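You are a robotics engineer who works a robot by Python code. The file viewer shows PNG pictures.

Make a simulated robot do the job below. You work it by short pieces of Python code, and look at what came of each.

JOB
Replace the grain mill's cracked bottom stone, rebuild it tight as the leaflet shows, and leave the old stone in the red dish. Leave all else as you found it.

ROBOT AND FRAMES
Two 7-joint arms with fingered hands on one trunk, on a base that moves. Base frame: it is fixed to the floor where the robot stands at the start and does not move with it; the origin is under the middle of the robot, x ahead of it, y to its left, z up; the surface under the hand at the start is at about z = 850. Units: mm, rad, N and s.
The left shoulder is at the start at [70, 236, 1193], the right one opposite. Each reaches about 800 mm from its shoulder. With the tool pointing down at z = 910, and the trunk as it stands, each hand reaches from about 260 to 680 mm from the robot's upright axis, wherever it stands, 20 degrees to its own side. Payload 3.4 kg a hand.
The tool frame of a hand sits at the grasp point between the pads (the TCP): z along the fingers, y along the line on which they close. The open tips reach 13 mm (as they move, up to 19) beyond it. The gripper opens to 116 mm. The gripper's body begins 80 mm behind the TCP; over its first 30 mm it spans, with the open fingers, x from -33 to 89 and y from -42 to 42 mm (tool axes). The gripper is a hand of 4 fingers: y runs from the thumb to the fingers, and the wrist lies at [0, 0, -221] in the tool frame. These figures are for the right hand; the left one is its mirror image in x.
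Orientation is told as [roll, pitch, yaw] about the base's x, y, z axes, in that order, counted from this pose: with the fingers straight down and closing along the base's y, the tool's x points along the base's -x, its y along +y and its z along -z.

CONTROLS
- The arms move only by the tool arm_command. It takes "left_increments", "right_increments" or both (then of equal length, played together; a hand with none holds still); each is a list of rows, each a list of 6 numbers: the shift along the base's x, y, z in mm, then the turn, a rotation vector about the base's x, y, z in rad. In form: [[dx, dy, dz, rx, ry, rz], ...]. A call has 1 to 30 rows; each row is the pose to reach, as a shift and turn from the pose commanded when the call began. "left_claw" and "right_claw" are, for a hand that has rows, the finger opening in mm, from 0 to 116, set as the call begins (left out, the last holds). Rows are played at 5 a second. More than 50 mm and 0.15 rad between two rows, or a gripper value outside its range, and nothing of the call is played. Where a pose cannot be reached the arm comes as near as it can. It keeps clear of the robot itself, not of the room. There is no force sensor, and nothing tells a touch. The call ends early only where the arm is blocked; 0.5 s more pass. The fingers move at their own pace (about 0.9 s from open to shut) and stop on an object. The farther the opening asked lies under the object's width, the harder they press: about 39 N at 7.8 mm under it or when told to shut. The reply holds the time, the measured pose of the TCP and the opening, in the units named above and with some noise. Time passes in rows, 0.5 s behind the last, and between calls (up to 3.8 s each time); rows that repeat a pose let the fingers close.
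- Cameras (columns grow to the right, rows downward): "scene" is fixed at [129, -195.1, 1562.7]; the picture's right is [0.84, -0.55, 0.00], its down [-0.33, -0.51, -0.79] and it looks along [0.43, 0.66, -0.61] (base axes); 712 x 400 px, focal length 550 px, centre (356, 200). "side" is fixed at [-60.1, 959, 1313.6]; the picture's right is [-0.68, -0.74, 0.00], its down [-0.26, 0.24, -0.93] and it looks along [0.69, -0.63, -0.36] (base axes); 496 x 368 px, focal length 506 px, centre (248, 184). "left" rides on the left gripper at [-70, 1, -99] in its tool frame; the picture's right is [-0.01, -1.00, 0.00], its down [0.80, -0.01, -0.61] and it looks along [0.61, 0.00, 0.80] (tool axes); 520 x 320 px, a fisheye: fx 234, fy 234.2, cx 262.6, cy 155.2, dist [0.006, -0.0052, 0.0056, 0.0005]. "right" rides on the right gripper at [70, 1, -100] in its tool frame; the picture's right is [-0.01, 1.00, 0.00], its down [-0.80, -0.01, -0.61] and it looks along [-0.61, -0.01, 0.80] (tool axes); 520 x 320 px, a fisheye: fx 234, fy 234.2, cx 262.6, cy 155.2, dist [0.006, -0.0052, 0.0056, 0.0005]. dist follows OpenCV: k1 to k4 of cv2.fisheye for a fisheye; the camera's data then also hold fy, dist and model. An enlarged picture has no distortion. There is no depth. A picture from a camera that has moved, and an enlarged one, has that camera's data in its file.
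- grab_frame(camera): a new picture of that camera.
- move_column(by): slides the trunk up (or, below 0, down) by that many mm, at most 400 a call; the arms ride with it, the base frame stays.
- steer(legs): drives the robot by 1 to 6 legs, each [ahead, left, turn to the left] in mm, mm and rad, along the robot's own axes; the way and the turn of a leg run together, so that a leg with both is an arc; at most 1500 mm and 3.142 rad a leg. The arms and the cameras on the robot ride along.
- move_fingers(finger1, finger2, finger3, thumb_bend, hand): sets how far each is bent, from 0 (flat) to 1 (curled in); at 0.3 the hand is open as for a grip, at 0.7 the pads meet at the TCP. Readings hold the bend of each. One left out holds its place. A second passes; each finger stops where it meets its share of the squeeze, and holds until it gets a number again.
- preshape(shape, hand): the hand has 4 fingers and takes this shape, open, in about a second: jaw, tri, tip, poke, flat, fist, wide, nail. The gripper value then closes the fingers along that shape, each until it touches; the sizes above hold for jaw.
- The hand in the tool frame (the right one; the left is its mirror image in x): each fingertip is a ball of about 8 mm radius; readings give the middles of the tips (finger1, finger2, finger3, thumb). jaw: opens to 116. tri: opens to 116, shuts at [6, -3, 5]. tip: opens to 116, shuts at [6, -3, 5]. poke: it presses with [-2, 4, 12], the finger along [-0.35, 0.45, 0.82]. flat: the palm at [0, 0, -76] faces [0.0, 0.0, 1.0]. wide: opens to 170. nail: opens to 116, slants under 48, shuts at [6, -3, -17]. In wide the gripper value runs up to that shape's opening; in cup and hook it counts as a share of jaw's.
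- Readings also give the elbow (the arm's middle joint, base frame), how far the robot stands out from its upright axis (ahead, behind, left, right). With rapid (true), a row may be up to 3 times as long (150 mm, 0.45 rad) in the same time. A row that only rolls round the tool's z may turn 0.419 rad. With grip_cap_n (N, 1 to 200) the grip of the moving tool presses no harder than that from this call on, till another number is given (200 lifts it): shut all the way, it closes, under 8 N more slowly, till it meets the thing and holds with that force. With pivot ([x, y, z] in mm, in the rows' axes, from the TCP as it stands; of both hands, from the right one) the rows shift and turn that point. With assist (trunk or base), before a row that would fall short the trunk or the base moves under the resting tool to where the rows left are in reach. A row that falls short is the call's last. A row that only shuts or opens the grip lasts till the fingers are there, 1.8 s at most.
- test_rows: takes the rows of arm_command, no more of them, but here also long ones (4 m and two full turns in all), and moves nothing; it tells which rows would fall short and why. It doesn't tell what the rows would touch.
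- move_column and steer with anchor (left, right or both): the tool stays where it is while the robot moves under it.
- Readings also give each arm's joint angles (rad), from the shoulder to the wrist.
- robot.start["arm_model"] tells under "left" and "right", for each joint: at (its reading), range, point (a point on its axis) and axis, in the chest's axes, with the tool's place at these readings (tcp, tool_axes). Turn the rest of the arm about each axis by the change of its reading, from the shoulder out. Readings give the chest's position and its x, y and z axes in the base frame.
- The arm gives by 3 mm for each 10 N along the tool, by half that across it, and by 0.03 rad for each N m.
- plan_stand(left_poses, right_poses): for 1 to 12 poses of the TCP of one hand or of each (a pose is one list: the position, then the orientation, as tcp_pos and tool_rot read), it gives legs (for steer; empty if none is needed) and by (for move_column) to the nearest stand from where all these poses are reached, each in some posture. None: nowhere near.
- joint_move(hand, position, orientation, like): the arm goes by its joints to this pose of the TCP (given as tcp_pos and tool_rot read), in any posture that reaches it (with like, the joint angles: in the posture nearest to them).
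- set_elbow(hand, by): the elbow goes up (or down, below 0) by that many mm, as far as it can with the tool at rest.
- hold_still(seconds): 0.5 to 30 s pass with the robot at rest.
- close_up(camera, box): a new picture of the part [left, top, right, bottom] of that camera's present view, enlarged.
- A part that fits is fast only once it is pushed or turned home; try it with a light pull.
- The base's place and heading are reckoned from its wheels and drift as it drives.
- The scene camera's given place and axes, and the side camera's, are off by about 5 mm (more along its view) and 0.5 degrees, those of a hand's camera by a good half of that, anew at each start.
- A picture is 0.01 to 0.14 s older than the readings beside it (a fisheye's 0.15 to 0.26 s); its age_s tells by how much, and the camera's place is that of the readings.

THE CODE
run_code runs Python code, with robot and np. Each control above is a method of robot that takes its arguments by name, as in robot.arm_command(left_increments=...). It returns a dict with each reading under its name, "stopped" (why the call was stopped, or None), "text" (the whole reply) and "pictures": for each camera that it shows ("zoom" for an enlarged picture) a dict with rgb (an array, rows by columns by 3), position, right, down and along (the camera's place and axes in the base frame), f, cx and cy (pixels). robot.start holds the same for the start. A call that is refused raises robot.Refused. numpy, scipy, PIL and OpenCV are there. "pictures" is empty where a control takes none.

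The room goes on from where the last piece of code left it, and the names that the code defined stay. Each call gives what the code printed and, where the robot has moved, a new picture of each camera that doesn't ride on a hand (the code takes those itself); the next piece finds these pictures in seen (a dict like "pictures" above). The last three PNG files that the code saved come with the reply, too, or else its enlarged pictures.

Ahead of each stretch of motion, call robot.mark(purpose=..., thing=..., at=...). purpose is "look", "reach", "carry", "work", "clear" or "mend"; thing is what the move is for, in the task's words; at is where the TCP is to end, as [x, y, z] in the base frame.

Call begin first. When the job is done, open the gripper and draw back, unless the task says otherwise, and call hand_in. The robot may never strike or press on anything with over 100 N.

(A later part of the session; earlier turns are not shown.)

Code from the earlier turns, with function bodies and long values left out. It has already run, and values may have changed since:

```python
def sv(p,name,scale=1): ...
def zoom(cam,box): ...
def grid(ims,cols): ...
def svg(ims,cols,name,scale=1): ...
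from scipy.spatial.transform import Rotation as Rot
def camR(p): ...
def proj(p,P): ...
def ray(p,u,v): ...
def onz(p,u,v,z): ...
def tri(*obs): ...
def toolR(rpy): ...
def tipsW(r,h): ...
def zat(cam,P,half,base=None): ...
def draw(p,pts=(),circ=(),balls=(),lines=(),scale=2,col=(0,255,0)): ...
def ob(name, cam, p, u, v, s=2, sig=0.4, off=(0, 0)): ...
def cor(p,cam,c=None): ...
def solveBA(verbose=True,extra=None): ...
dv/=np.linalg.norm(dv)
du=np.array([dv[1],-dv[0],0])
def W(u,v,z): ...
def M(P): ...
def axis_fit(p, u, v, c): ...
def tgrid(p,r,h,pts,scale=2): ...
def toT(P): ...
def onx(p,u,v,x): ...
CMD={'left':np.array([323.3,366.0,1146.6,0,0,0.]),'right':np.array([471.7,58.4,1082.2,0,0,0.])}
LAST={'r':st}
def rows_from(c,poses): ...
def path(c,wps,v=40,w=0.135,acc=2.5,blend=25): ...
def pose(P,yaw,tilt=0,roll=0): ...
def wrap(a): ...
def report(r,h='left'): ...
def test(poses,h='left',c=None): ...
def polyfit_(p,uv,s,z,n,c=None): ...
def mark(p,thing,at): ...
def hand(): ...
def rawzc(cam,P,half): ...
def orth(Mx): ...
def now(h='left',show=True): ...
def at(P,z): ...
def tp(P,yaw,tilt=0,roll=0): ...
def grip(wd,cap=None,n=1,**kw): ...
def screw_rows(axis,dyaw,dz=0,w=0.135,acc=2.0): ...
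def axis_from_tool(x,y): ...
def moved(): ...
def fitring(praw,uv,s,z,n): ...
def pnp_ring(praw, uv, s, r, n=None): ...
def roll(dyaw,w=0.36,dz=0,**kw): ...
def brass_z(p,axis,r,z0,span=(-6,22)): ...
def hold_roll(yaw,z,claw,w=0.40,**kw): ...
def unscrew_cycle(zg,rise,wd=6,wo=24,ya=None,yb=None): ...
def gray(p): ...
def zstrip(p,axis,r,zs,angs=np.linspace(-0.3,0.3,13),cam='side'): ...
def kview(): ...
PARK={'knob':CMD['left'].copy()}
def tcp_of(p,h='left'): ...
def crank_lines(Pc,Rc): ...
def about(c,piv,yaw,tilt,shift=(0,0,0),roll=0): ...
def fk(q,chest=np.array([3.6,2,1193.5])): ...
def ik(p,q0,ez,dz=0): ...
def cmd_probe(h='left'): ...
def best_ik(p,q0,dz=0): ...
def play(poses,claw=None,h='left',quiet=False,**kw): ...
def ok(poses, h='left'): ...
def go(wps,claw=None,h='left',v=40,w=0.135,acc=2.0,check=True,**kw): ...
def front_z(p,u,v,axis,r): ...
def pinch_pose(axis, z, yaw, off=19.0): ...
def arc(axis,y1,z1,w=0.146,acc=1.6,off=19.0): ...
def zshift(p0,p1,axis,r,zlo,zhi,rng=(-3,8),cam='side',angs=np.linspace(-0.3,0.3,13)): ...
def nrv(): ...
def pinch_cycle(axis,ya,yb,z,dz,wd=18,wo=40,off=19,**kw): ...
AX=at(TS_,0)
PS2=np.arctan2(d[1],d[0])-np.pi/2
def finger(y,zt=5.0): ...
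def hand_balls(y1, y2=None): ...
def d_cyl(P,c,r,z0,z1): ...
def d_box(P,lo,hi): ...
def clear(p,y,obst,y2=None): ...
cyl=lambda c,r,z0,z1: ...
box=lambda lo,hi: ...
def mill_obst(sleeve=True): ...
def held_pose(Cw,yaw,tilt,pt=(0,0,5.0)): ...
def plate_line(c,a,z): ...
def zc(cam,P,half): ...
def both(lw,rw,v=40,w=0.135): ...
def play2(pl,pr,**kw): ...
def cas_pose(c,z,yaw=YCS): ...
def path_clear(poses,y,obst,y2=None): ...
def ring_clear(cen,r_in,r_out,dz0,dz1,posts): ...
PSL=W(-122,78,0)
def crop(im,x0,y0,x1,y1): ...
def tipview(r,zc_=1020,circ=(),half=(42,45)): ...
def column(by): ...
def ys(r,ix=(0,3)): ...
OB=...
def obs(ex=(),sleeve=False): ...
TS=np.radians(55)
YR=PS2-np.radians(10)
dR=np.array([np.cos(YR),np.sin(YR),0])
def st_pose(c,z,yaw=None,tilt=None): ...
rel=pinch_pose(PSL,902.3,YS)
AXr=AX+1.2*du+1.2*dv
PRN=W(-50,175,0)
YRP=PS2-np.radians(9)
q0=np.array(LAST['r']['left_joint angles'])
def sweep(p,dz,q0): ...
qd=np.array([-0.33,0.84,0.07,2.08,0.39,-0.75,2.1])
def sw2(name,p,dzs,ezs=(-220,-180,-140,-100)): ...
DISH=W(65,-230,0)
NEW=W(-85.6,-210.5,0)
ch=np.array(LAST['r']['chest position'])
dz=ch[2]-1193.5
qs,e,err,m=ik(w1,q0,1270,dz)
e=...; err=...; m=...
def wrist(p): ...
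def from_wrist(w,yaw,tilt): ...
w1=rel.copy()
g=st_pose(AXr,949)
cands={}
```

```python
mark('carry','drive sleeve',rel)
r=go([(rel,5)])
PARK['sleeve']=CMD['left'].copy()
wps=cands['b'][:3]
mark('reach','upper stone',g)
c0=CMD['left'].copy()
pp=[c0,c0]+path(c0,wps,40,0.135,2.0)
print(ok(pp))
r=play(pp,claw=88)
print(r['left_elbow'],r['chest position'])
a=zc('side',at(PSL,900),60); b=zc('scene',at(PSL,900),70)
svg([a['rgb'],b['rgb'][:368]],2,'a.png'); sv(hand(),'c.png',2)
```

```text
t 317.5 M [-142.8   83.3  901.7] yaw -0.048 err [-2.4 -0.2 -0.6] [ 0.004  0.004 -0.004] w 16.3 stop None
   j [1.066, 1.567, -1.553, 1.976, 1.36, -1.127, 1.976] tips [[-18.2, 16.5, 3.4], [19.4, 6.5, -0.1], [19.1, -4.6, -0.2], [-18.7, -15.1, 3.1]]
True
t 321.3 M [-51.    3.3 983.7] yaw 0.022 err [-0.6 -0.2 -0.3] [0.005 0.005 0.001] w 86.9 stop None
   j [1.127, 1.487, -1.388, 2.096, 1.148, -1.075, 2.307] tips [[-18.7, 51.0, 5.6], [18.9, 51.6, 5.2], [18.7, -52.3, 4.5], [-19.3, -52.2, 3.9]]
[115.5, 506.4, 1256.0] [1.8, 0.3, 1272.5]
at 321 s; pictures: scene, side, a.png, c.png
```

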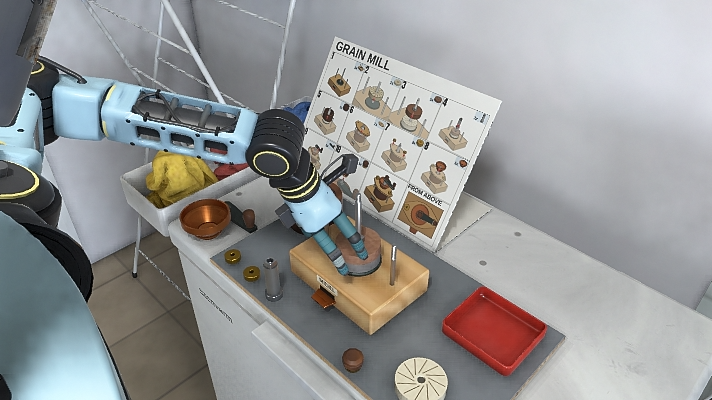

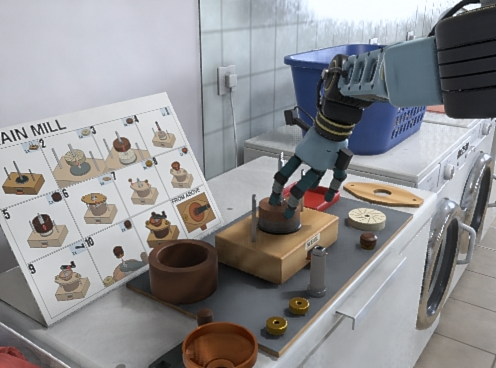

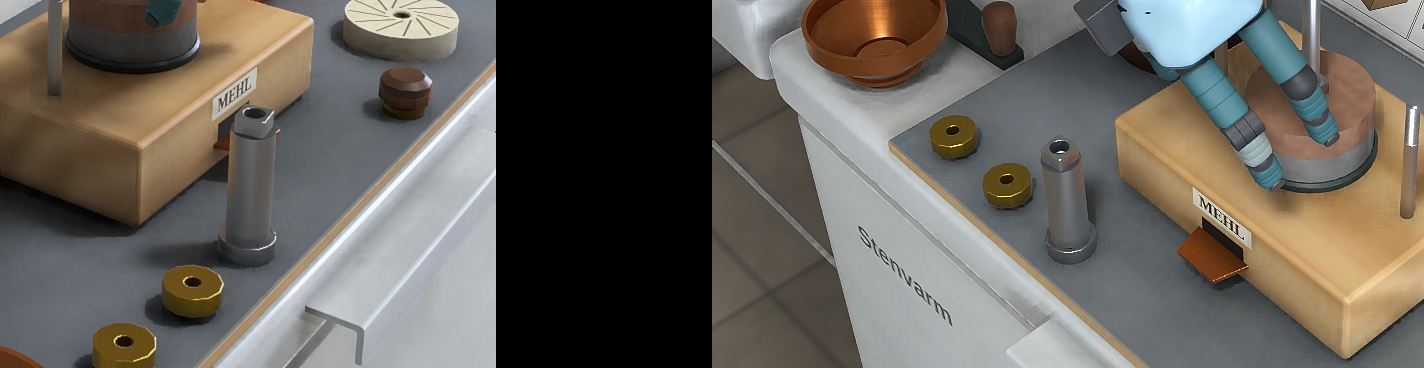

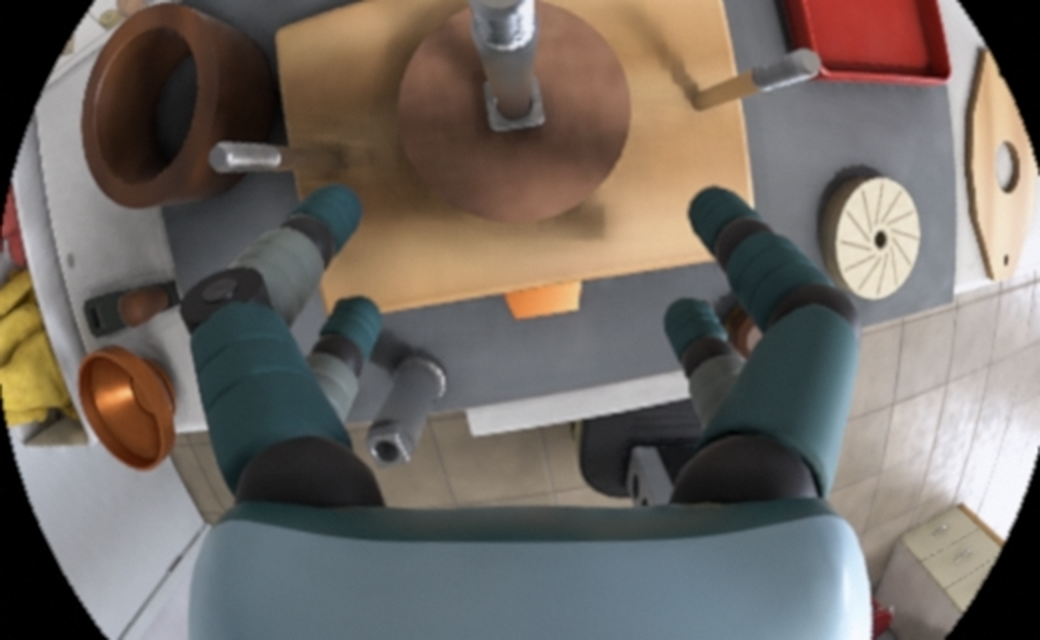

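```python
print(clear(CMD['left'],52,obs(['mat'])+[('runner',cyl(AX,37.5,921,957.5),None)])[:3])
r=robot.set_elbow(hand='left',by=-160); LAST['r']=r; report(r); print(r['left_elbow'],r['chest position'],r['stopped'])
print(r['text'][:300])
wps=cands['b'][3:]
pp=path(CMD['left'],[(wps[0][0],22),(g,12)],40,0.11,2.0); print(len(pp),ok(pp))
hz=zc('left',at(AX,966),20); sv(hz,'c.png',2)
```

```text
[(21.3, 'studL', 'tip'), (25.9, 'runner', 'tip'), (34.3, 'studR', 'tip')]
t 323.4 M [-50.8   3.8 983.5] yaw 0.022 err [-0.5  0.3 -0.5] [0.003 0.003 0.001] w 86.9 stop None
   j [0.0, 0.859, 0.052, 2.094, 0.796, -1.59, 1.948] tips [[-18.6, 52.1, 4.9], [18.9, 51.6, 5.2], [18.7, -52.3, 4.5], [-19.3, -52.2, 3.9]]
[99.3, 444.5, 1094.5] [2.8, 0.5, 1273.9] None
clock: 323.4
left_tcp_pos: [458.9, 359.0, 983.5]
left_tool_rot: [0.003, -0.381, 0.021]
left_gripper_width: 86.9
left_shape: jaw
left_bend: [0.4, 0.4, 0.4, 0.4]
left_fingertips: [[-18.6, 52.1, 4.9], [18.9, 51.6, 5.2], [18.7, -52.3, 4.5], [-19.3, -52.2, 3.9]]
left_joint angles: [0.0, 0.859, 0.052, 2.0
8 True
at 323 s; pictures: scene, side, c.png
```

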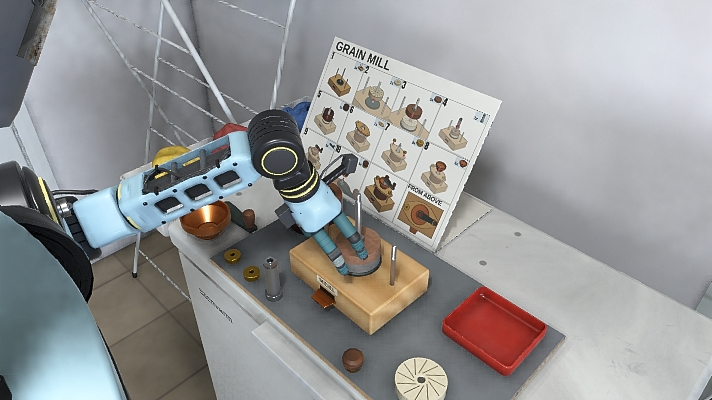

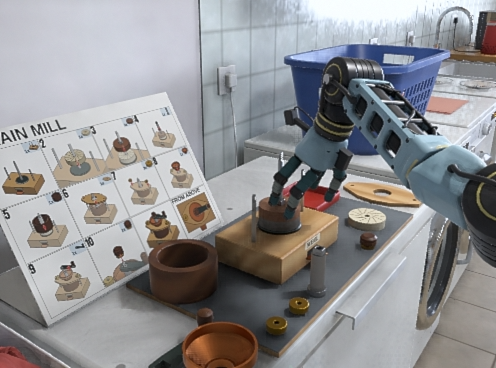

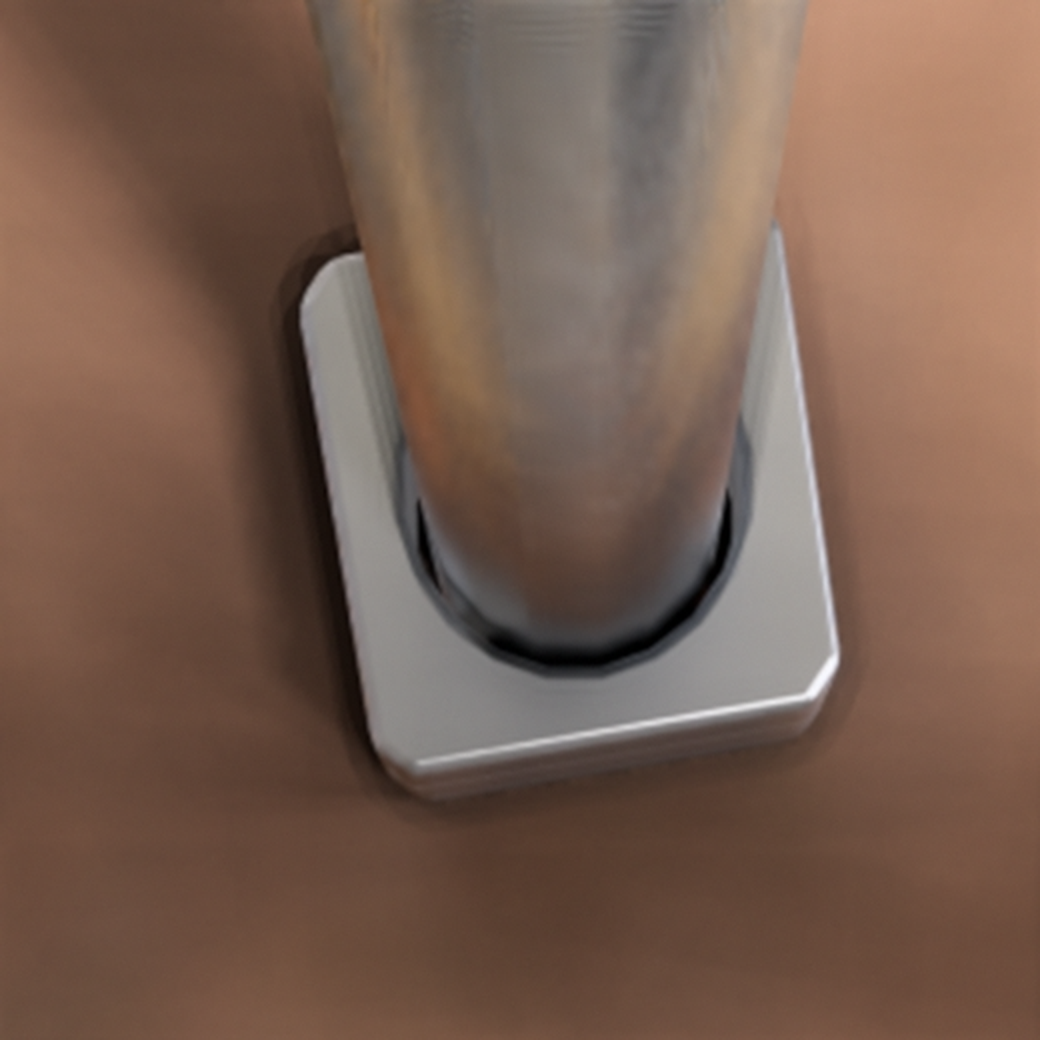

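```python
r=play(pp)
def stview(r,c,z,circ=(),half=(62,70)):
    T=tipsW(r,'left'); print([M(t).round(1) for t in T],'pinch',M((T[1]+T[2])/2).round(1))
    P=[zc('side',at(c,z),half[0]),zc('scene',at(c,z),half[1])]
    a=draw(P[0],balls=[(t,8) for t in T],circ=circ,scale=2); b=draw(P[1],balls=[(t,8) for t in T],circ=circ,scale=2)
    sv({'rgb':a},'a.png'); sv({'rgb':b},'b.png'); return P,T
P,T=stview(r,AX,960,[(at(AX,957.5),37.5)])
h=hand(); a=draw(cor(h,'left'),balls=[(t,8) for t in T],circ=[(at(AX,957.5),37.5)],scale=3); sv({'rgb':a},'c.png'); now(); print(r['left_elbow'])
```

```text
t 325.5 M [  3.7  -2.2 966. ] yaw 0.022 err [-1.6 -1.5 -1.4] [0.003 0.005 0.001] w 86.9 stop None
   j [-0.305, 0.632, 0.148, 2.089, 0.419, -0.834, 1.859] tips [[-18.6, 52.1, 4.9], [18.9, 51.6, 5.2], [18.7, -52.3, 4.5], [-19.3, -52.2, 3.9]]
[array([ 28.2,  46.1, 978.5]), array([  7.1,  49.7, 947.7]), array([-13.2, -52.2, 948. ]), array([  7.8, -56.2, 979.4])] pinch [ -3.1  -1.2 947.9]
now M [  3.   -1.8 965.7] err [-2.5 -1.2 -1.7] [0.005 0.002 0.001]
[32.5, 402.3, 1057.4]
at 325 s; pictures: scene, side, a.png, b.png, c.png
```

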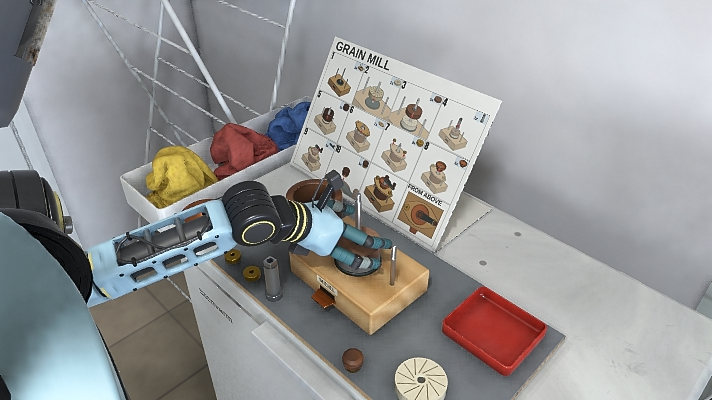

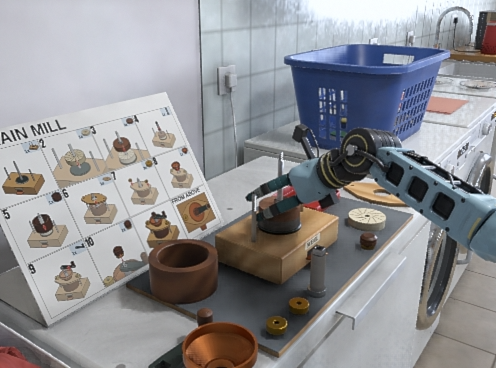

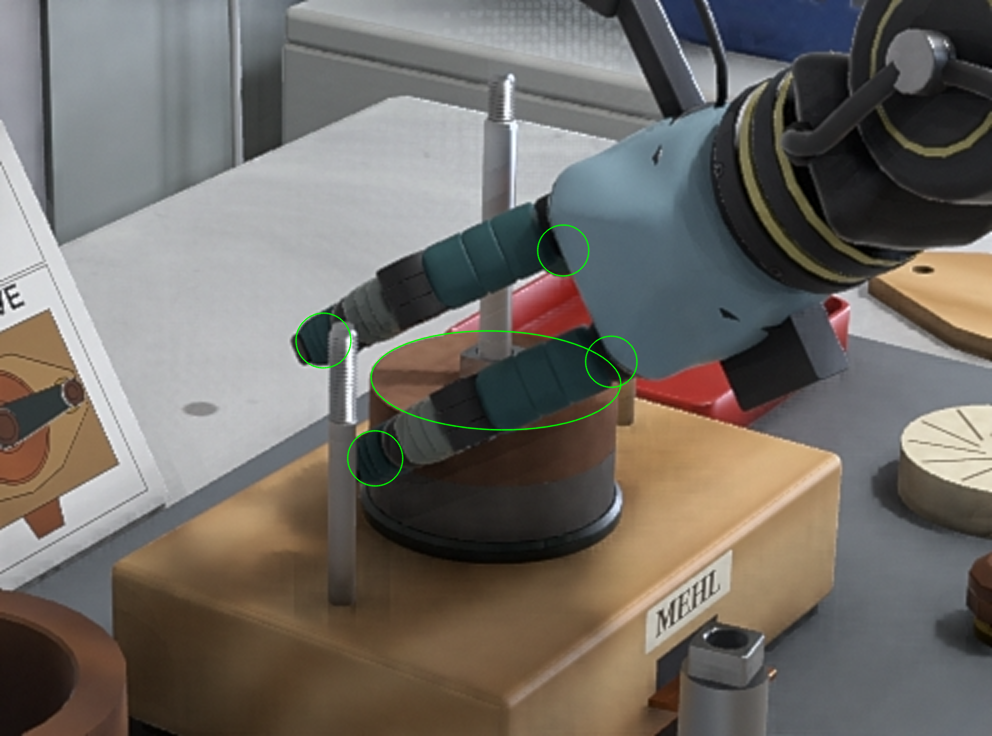

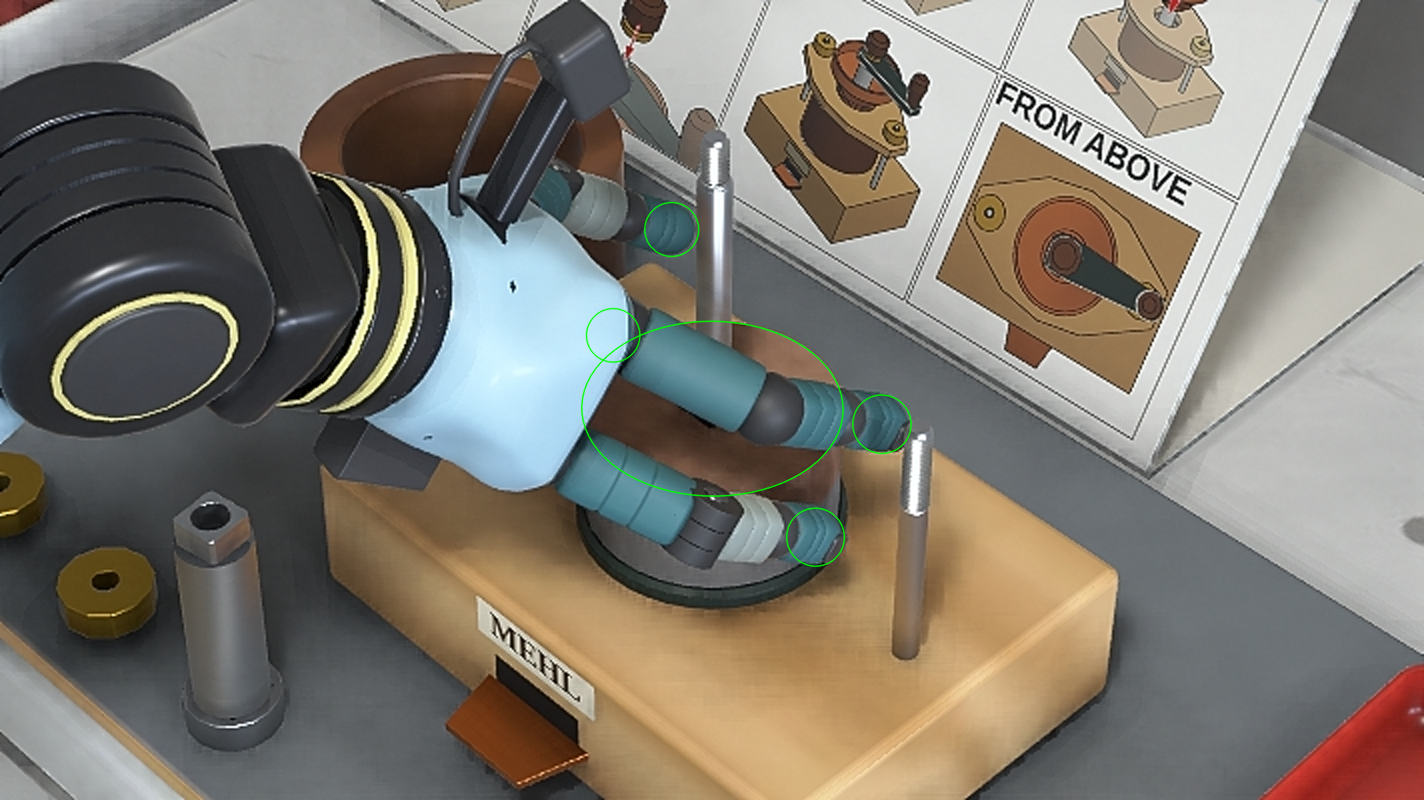

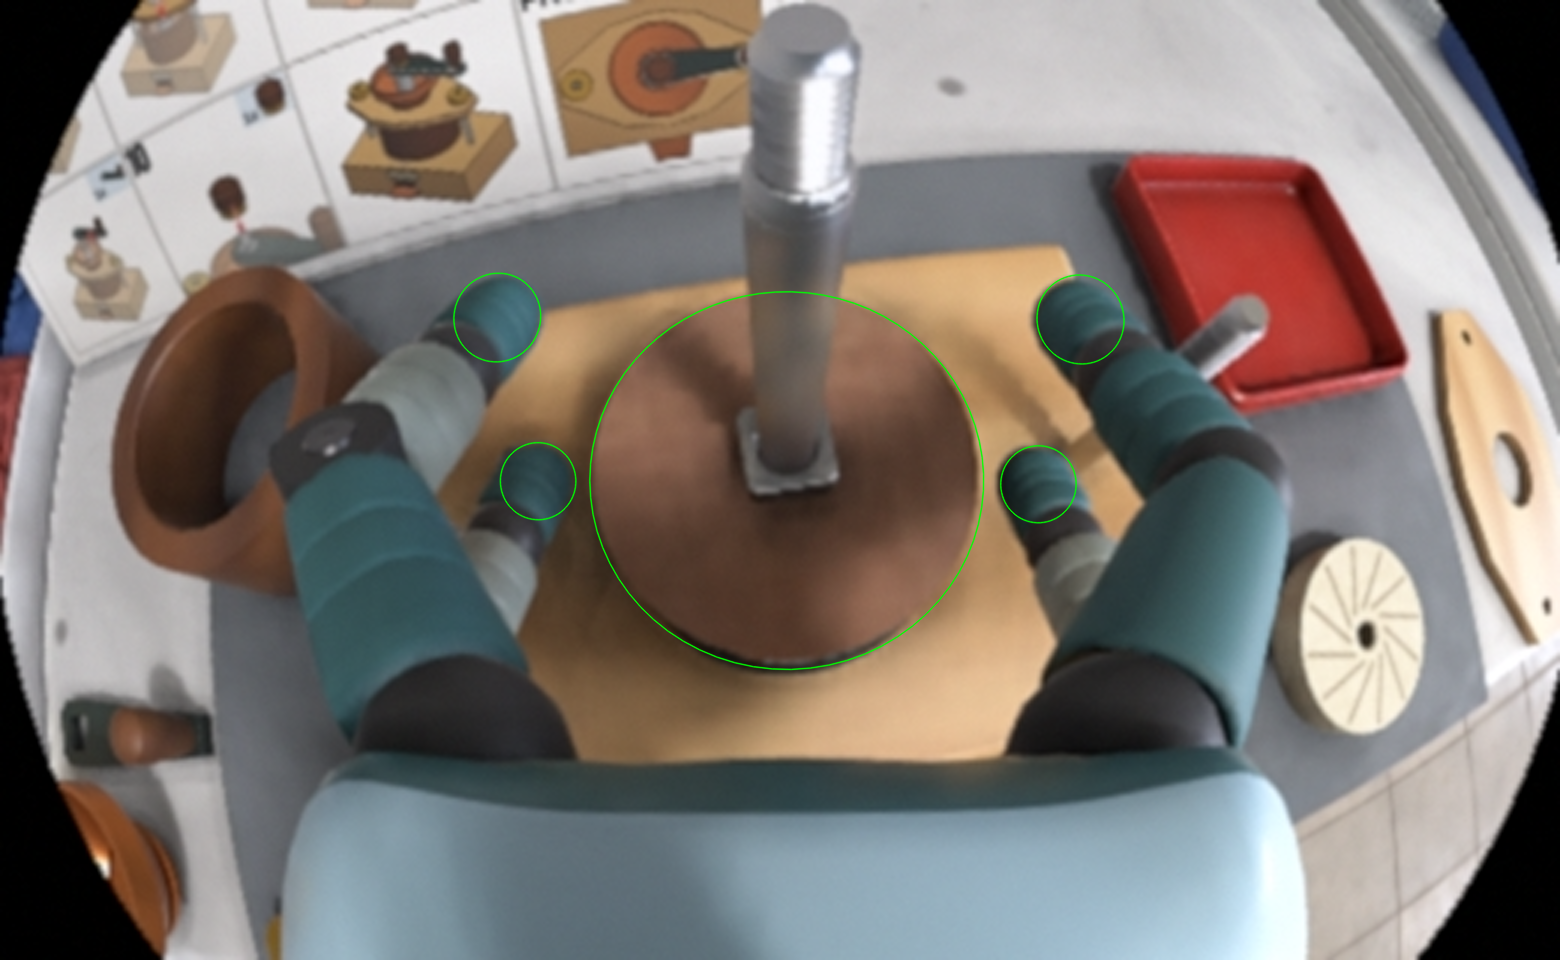

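```python
g2=CMD['left'].copy(); g2[:3]+=1.3*dR+[0,0,0.7]
r=play([g2]*5,claw=62,grip_cap_n=30)
RUN_GRIP=CMD['left'].copy()
print('half gap',ys(r,(1,2)))
HR0=hand()
if ys(r,(1,2))<43.8:
    mark('carry','upper stone',at(CMD['left'][:3],1090))
    r=column(40)
HR1=hand()
P,T=stview(r,AX,990,[(at(AX,997.5),37.5)])
sv({'rgb':grid([crop(draw(x,scale=3),400,200,1200,760) for x in (HR0,HR1)],2)},'c.png'); now()
```

```text
t 327.0 M [  5.8  -2.8 967.9] yaw 0.022 err [-0.8 -1.6 -0.2] [0.004 0.002 0.001] w 63.2 stop None
   j [-0.297, 0.632, 0.145, 2.087, 0.417, -0.84, 1.859] tips [[-19.1, 37.9, 4.6], [19.1, 43.2, 5.3], [19.1, -43.6, 4.3], [-19.8, -38.4, 4.5]]
half gap 43.400000000000006
t 328.3 M [   5.9   -3.4 1006.2] yaw 0.022 err [-0.5 -2.2 -1.9] [0.003 0.003 0.001] w 63.3 stop None
   j [-0.298, 0.635, 0.143, 2.086, 0.417, -0.836, 1.864] tips [[-19.1, 37.9, 4.6], [18.4, 41.5, 4.4], [18.9, -42.5, 5.3], [-19.8, -38.4, 4.5]]
   chest [3.1, 0.6, 1313.5] travel [-821.0, 119.0]
[array([  27.7,   30.9, 1019.3]), array([  7. ,  38.7, 988.7]), array([ -8.6, -43.8, 987.6]), array([  13.4,  -44. , 1019.7])] pinch [ -0.8  -2.6 988.2]
now M [   4.8   -2.9 1005.6] err [-1.7 -1.9 -2.6] [0.004 0.004 0.003]
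at 328 s; pictures: scene, side, a.png, b.png, c.png
```

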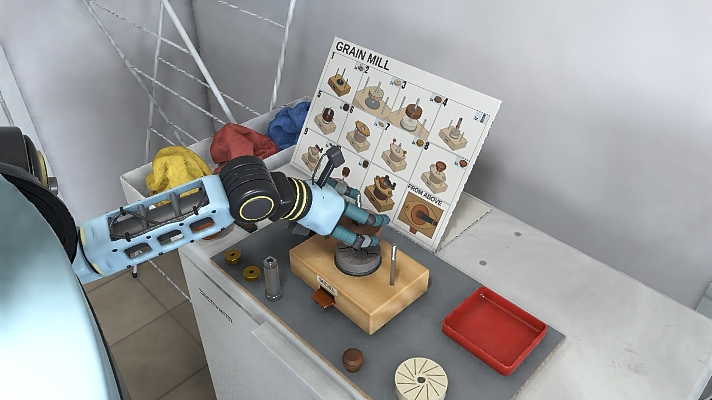

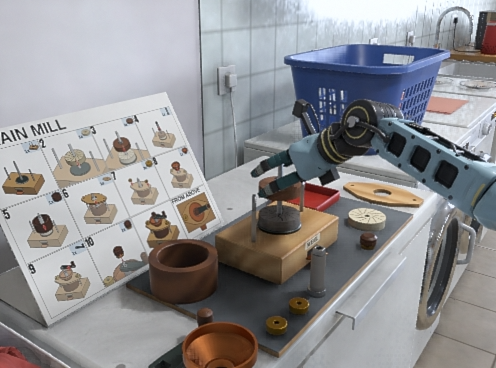

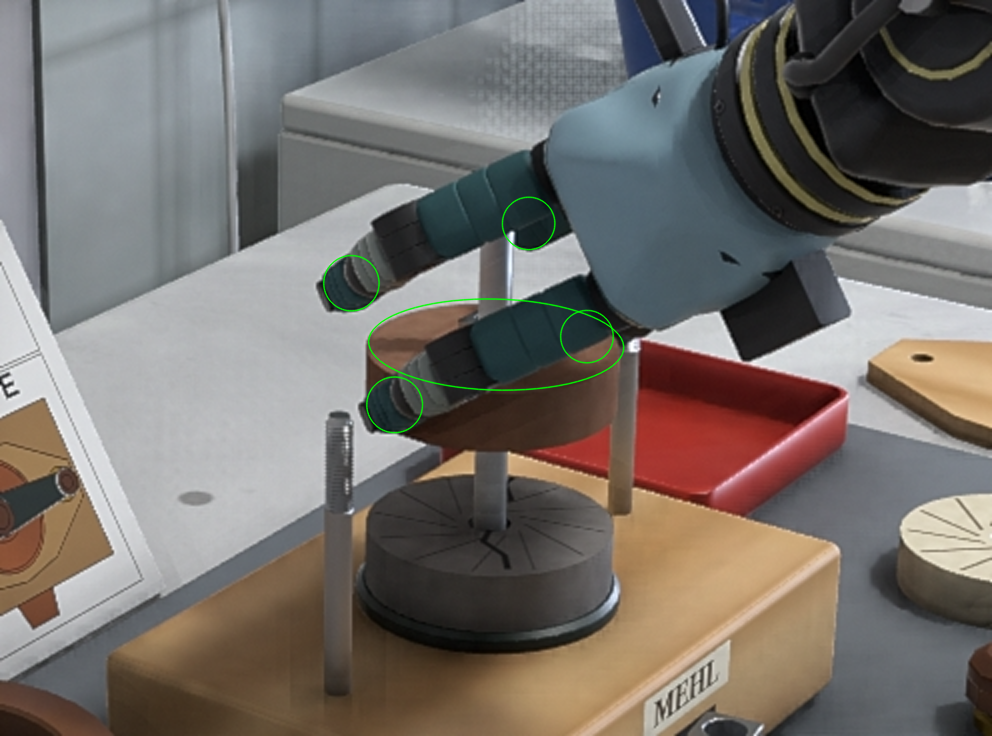

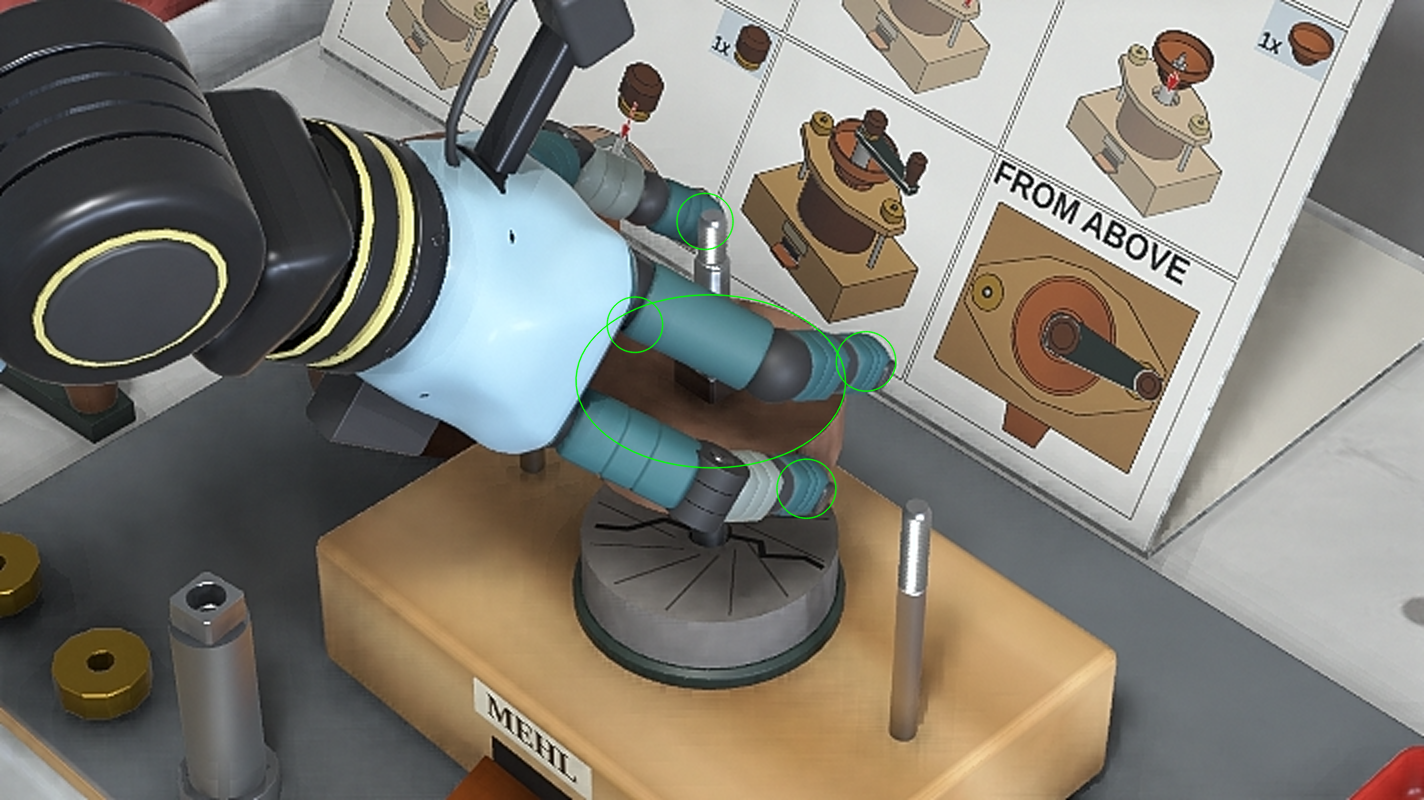

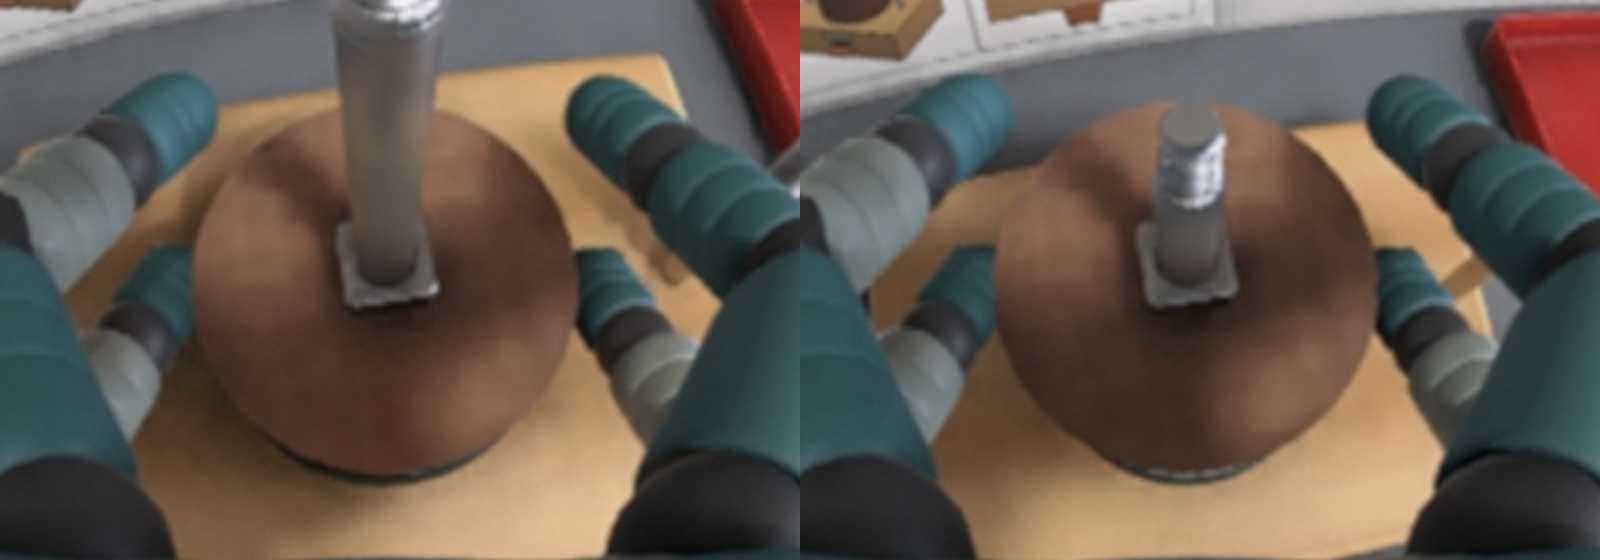

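```python
r=column(90)
HR2=hand()
assert 40<ys(r,(1,2))<44
c0=CMD['left'].copy(); zt=949.7+130
YRP=YR
w1=st_pose(W(-35,70,0),zt+3,YRP); w2=st_pose(W(-50,160,0),zt-25,YRP); w3=st_pose(PRN,zt-75,YRP)
wps=[(w1,28),(w2,34),(w3,25)]
pp=path(c0,wps,40,0.135,2.0)
def stc(p): return p[:3]+toolR(p[3:])@np.array([19,0,5.])
print([M(stc(p)).round(0).tolist() for p in pp]); print(path_clear(pp,42,obs(['mat']),38)[:3]); print(ok(pp))
sv({'rgb':grid([crop(draw(x,scale=3),400,200,1200,760) for x in (HR1,HR2)],2)},'c.png')
sv(zc('side',at(AX,1060),62),'a.png',2)
```

```text
t 330.1 M [   6.2   -3.1 1095.6] yaw 0.022 err [-0.3 -1.8 -2.5] [ 0.003  0.002 -0.001] w 63.1 stop None
   j [-0.298, 0.637, 0.141, 2.086, 0.415, -0.836, 1.866] tips [[-19.1, 37.9, 4.6], [18.4, 41.5, 4.4], [18.9, -42.5, 5.3], [-19.8, -38.4, 4.5]]
   chest [1.7, -0.2, 1403.6] travel [-911.0, 29.0]
[[-3.0, 6.0, 1080.0], [-12.0, 23.0, 1081.0], [-24.0, 48.0, 1082.0], [-34.0, 74.0, 1080.0], [-41.0, 104.0, 1072.0], [-46.0, 134.0, 1062.0], [-49.0, 157.0, 1048.0], [-50.0, 168.0, 1027.0], [-50.0, 173.0, 1010.0], [-50.0, 175.0, 1005.0]]
[(23.2, 'spindle', 'tip'), (61.6, 'studL', 'tip'), (82.8, 'studR', 'tip')]
True
at 330 s; pictures: scene, side, c.png, a.png
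```

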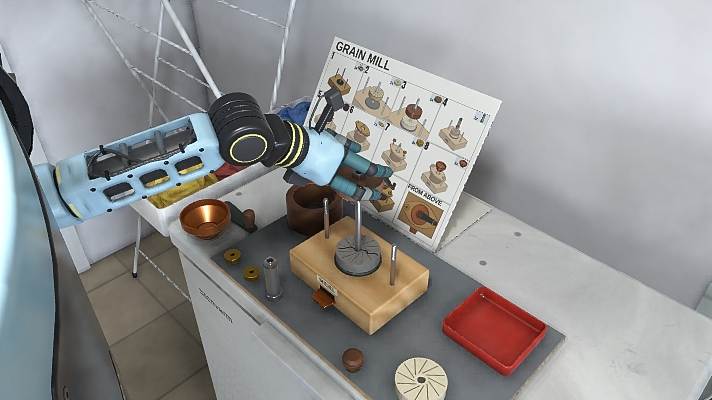

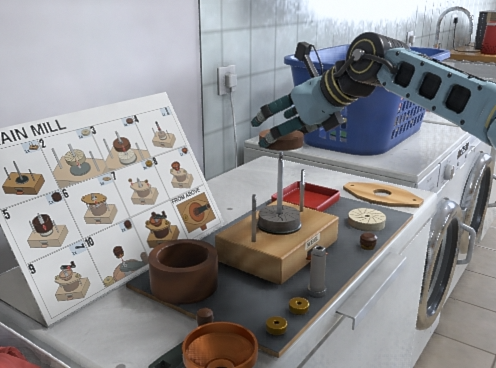

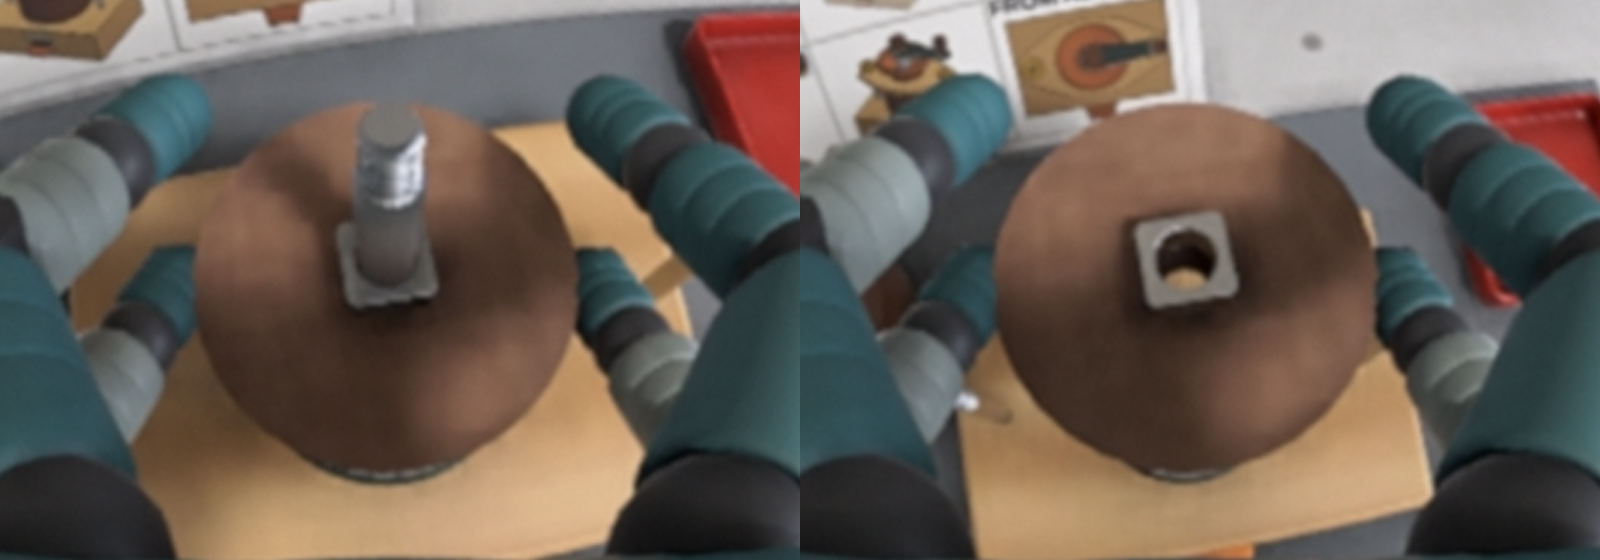

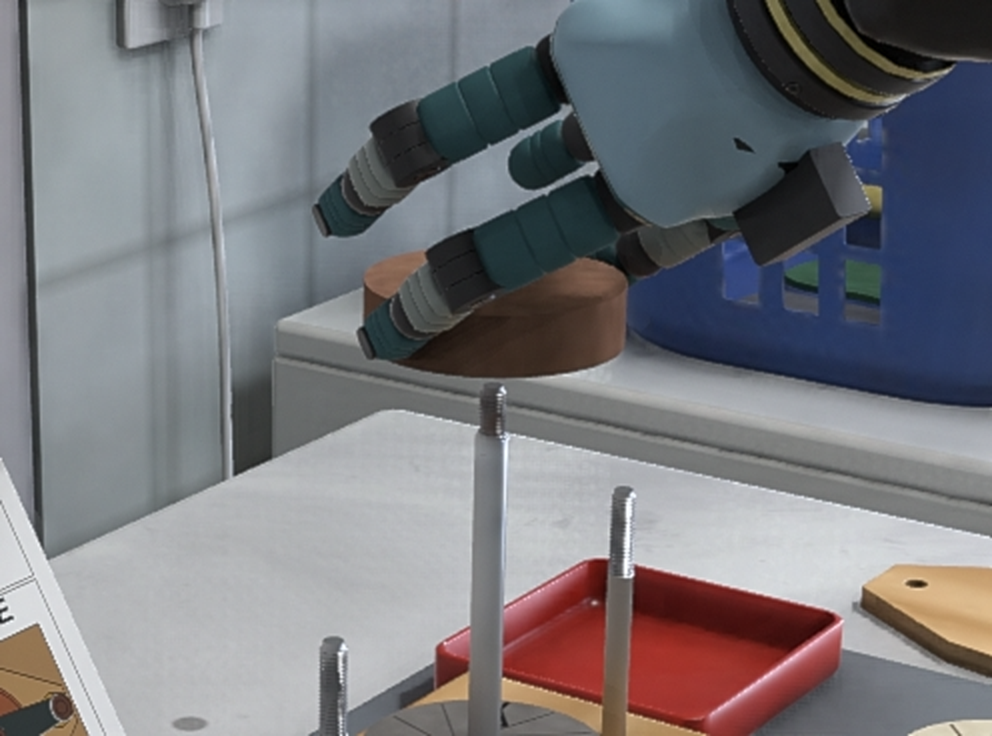

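```python
RUN_UP=CMD['left'].copy()
mark('carry','upper stone',st_pose(PRN,869,YRP))
r=play(pp)
assert 40<ys(r,(1,2))<44
print(r['left_elbow'])
r=column(-126)
P,T=stview(r,PRN,880,[(at(PRN,859),37.5)],half=(80,90))
HR3=hand(); sv(HR3,'c.png',2); print(r['left_elbow'])
```

```text
t 332.8 M [ -46.4  171.9 1021.7] yaw 0.022 err [-2.6 -2.4 -1.4] [0.003 0.002 0.002] w 62.7 stop None
   j [-0.806, 0.904, 0.421, 1.731, 1.37, -0.257, 1.161] tips [[-19.1, 37.9, 4.6], [18.6, 41.2, 5.2], [19.2, -40.1, 5.2], [-19.8, -38.4, 4.5]]
[-27.6, 460.9, 1274.9]
t 334.9 M [-46.5 173.2 895.9] yaw 0.022 err [-3.  -1.2 -1.2] [0.002 0.002 0.001] w 62.6 stop None
   j [-0.805, 0.904, 0.422, 1.73, 1.372, -0.26, 1.159] tips [[-19.1, 37.9, 4.6], [18.6, 41.2, 5.2], [19.2, -40.1, 5.2], [-19.8, -38.4, 4.5]]
   chest [1.6, -0.1, 1278.4] travel [-785.0, 155.0]
[array([-24.8, 207.5, 908.9]), array([-44.9, 214.9, 877.8]), array([-60.9, 135.1, 877.1]), array([-39.1, 132.6, 909.4])] pinch [-52.9 175.  877.4]
[-26.6, 456.9, 1147.5]
at 335 s; pictures: scene, side, a.png, b.png, c.png
```

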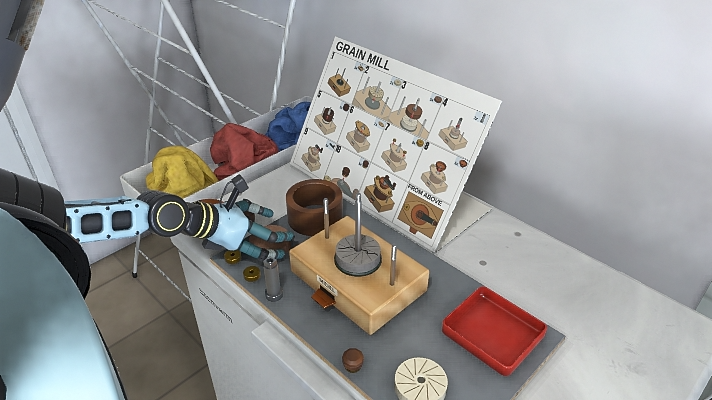

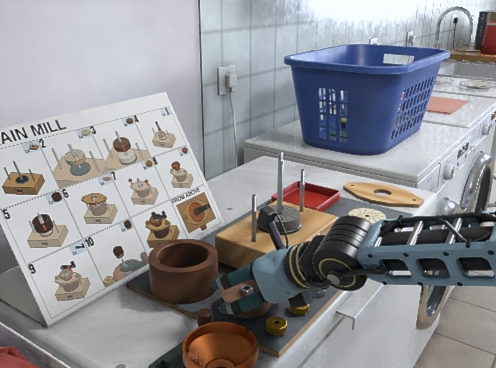

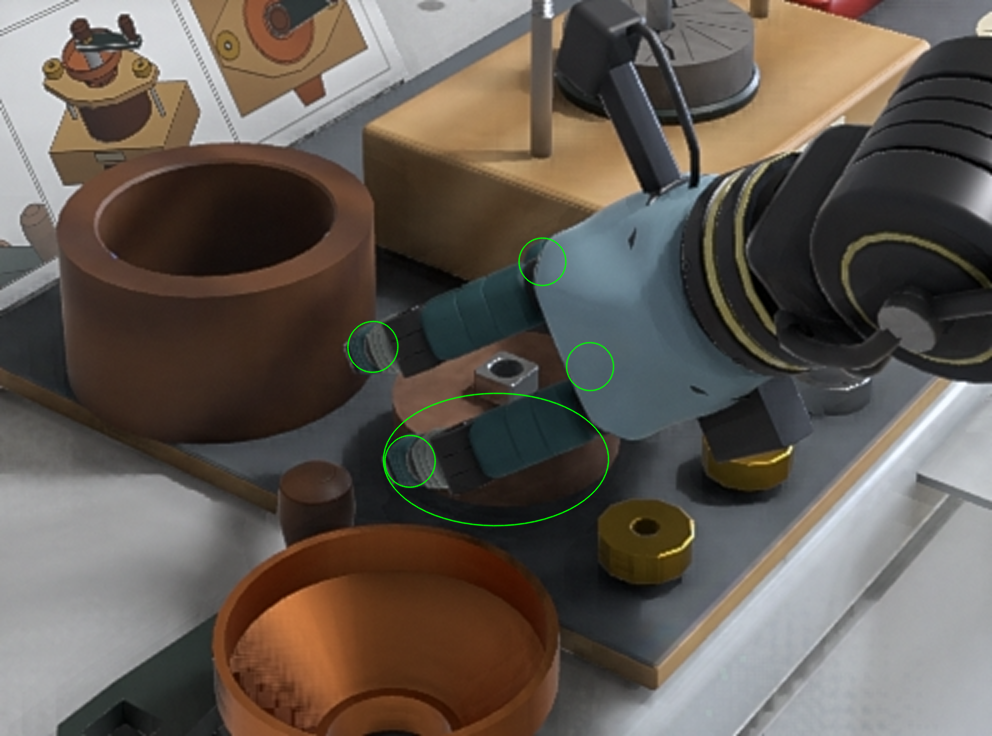

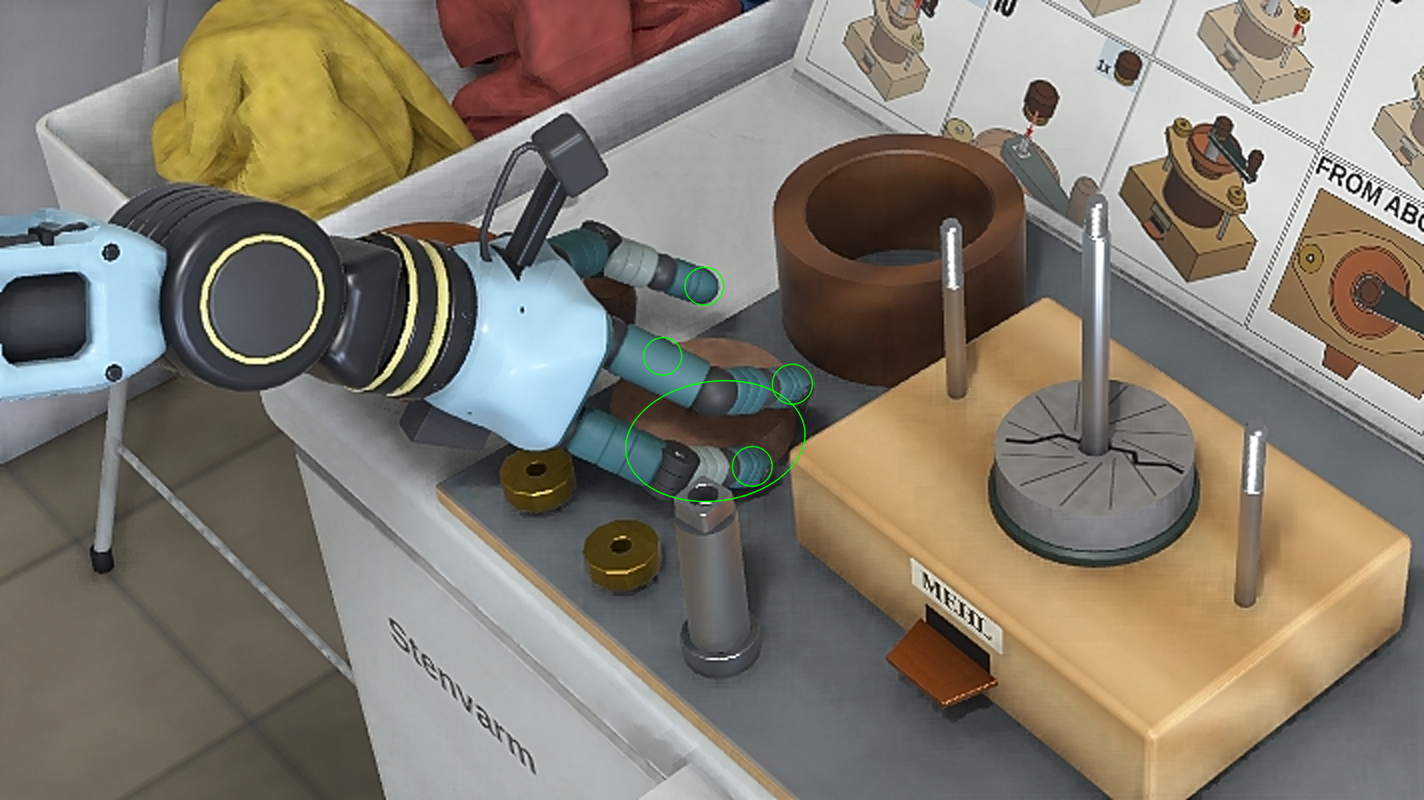

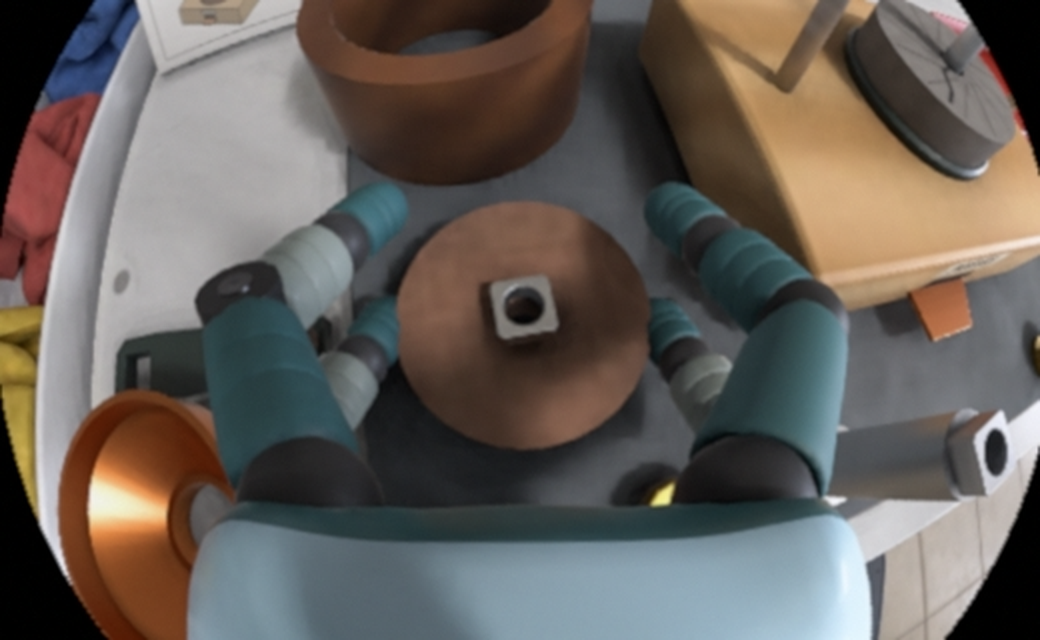

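```python
rel=CMD['left'].copy(); rel[2]-=9.3
PRNr=W(-52.5,175,0)
OB['runner']=cyl(PRNr,37.5,859,877); OB['boss']=cyl(PRNr,10,859,886)
old=[('old',cyl(AX,37.5,921,939.6),None),('seat',cyl(AX,41,914,920.6),None)]
AXo=AX+2.0*du+1.0*dv
g=st_pose(AXo,932.3)
w1=st_pose(W(-52,170,0),975); w2=st_pose(W(-62,85,0),1005); w3=st_pose(AXo-45*dR+4*dv,985); w4=st_pose(AXo-12*dR,950)
wps=[(w1,35),(w2,40),(w3,32),(w4,22),(g,12)]
pp=path(rel,wps,40,0.135,2.0)
print(len(pp),path_clear(pp,51.5,obs()+old)[:9]); print(ok(pp))
```

```text
14 [(4.6, 'old', 'tip'), (4.7, 'studL', 'prox'), (6.0, 'runner', 'tip'), (6.9, 'seat', 'tip'), (9.5, 'handle', 'tip'), (10.3, 'base', 'tip'), (10.6, 'mat', 'tip'), (12.4, 'studR', 'mid'), (15.1, 'hopper', 'prox')]
True
at 335 s; pictures: scene, side
```

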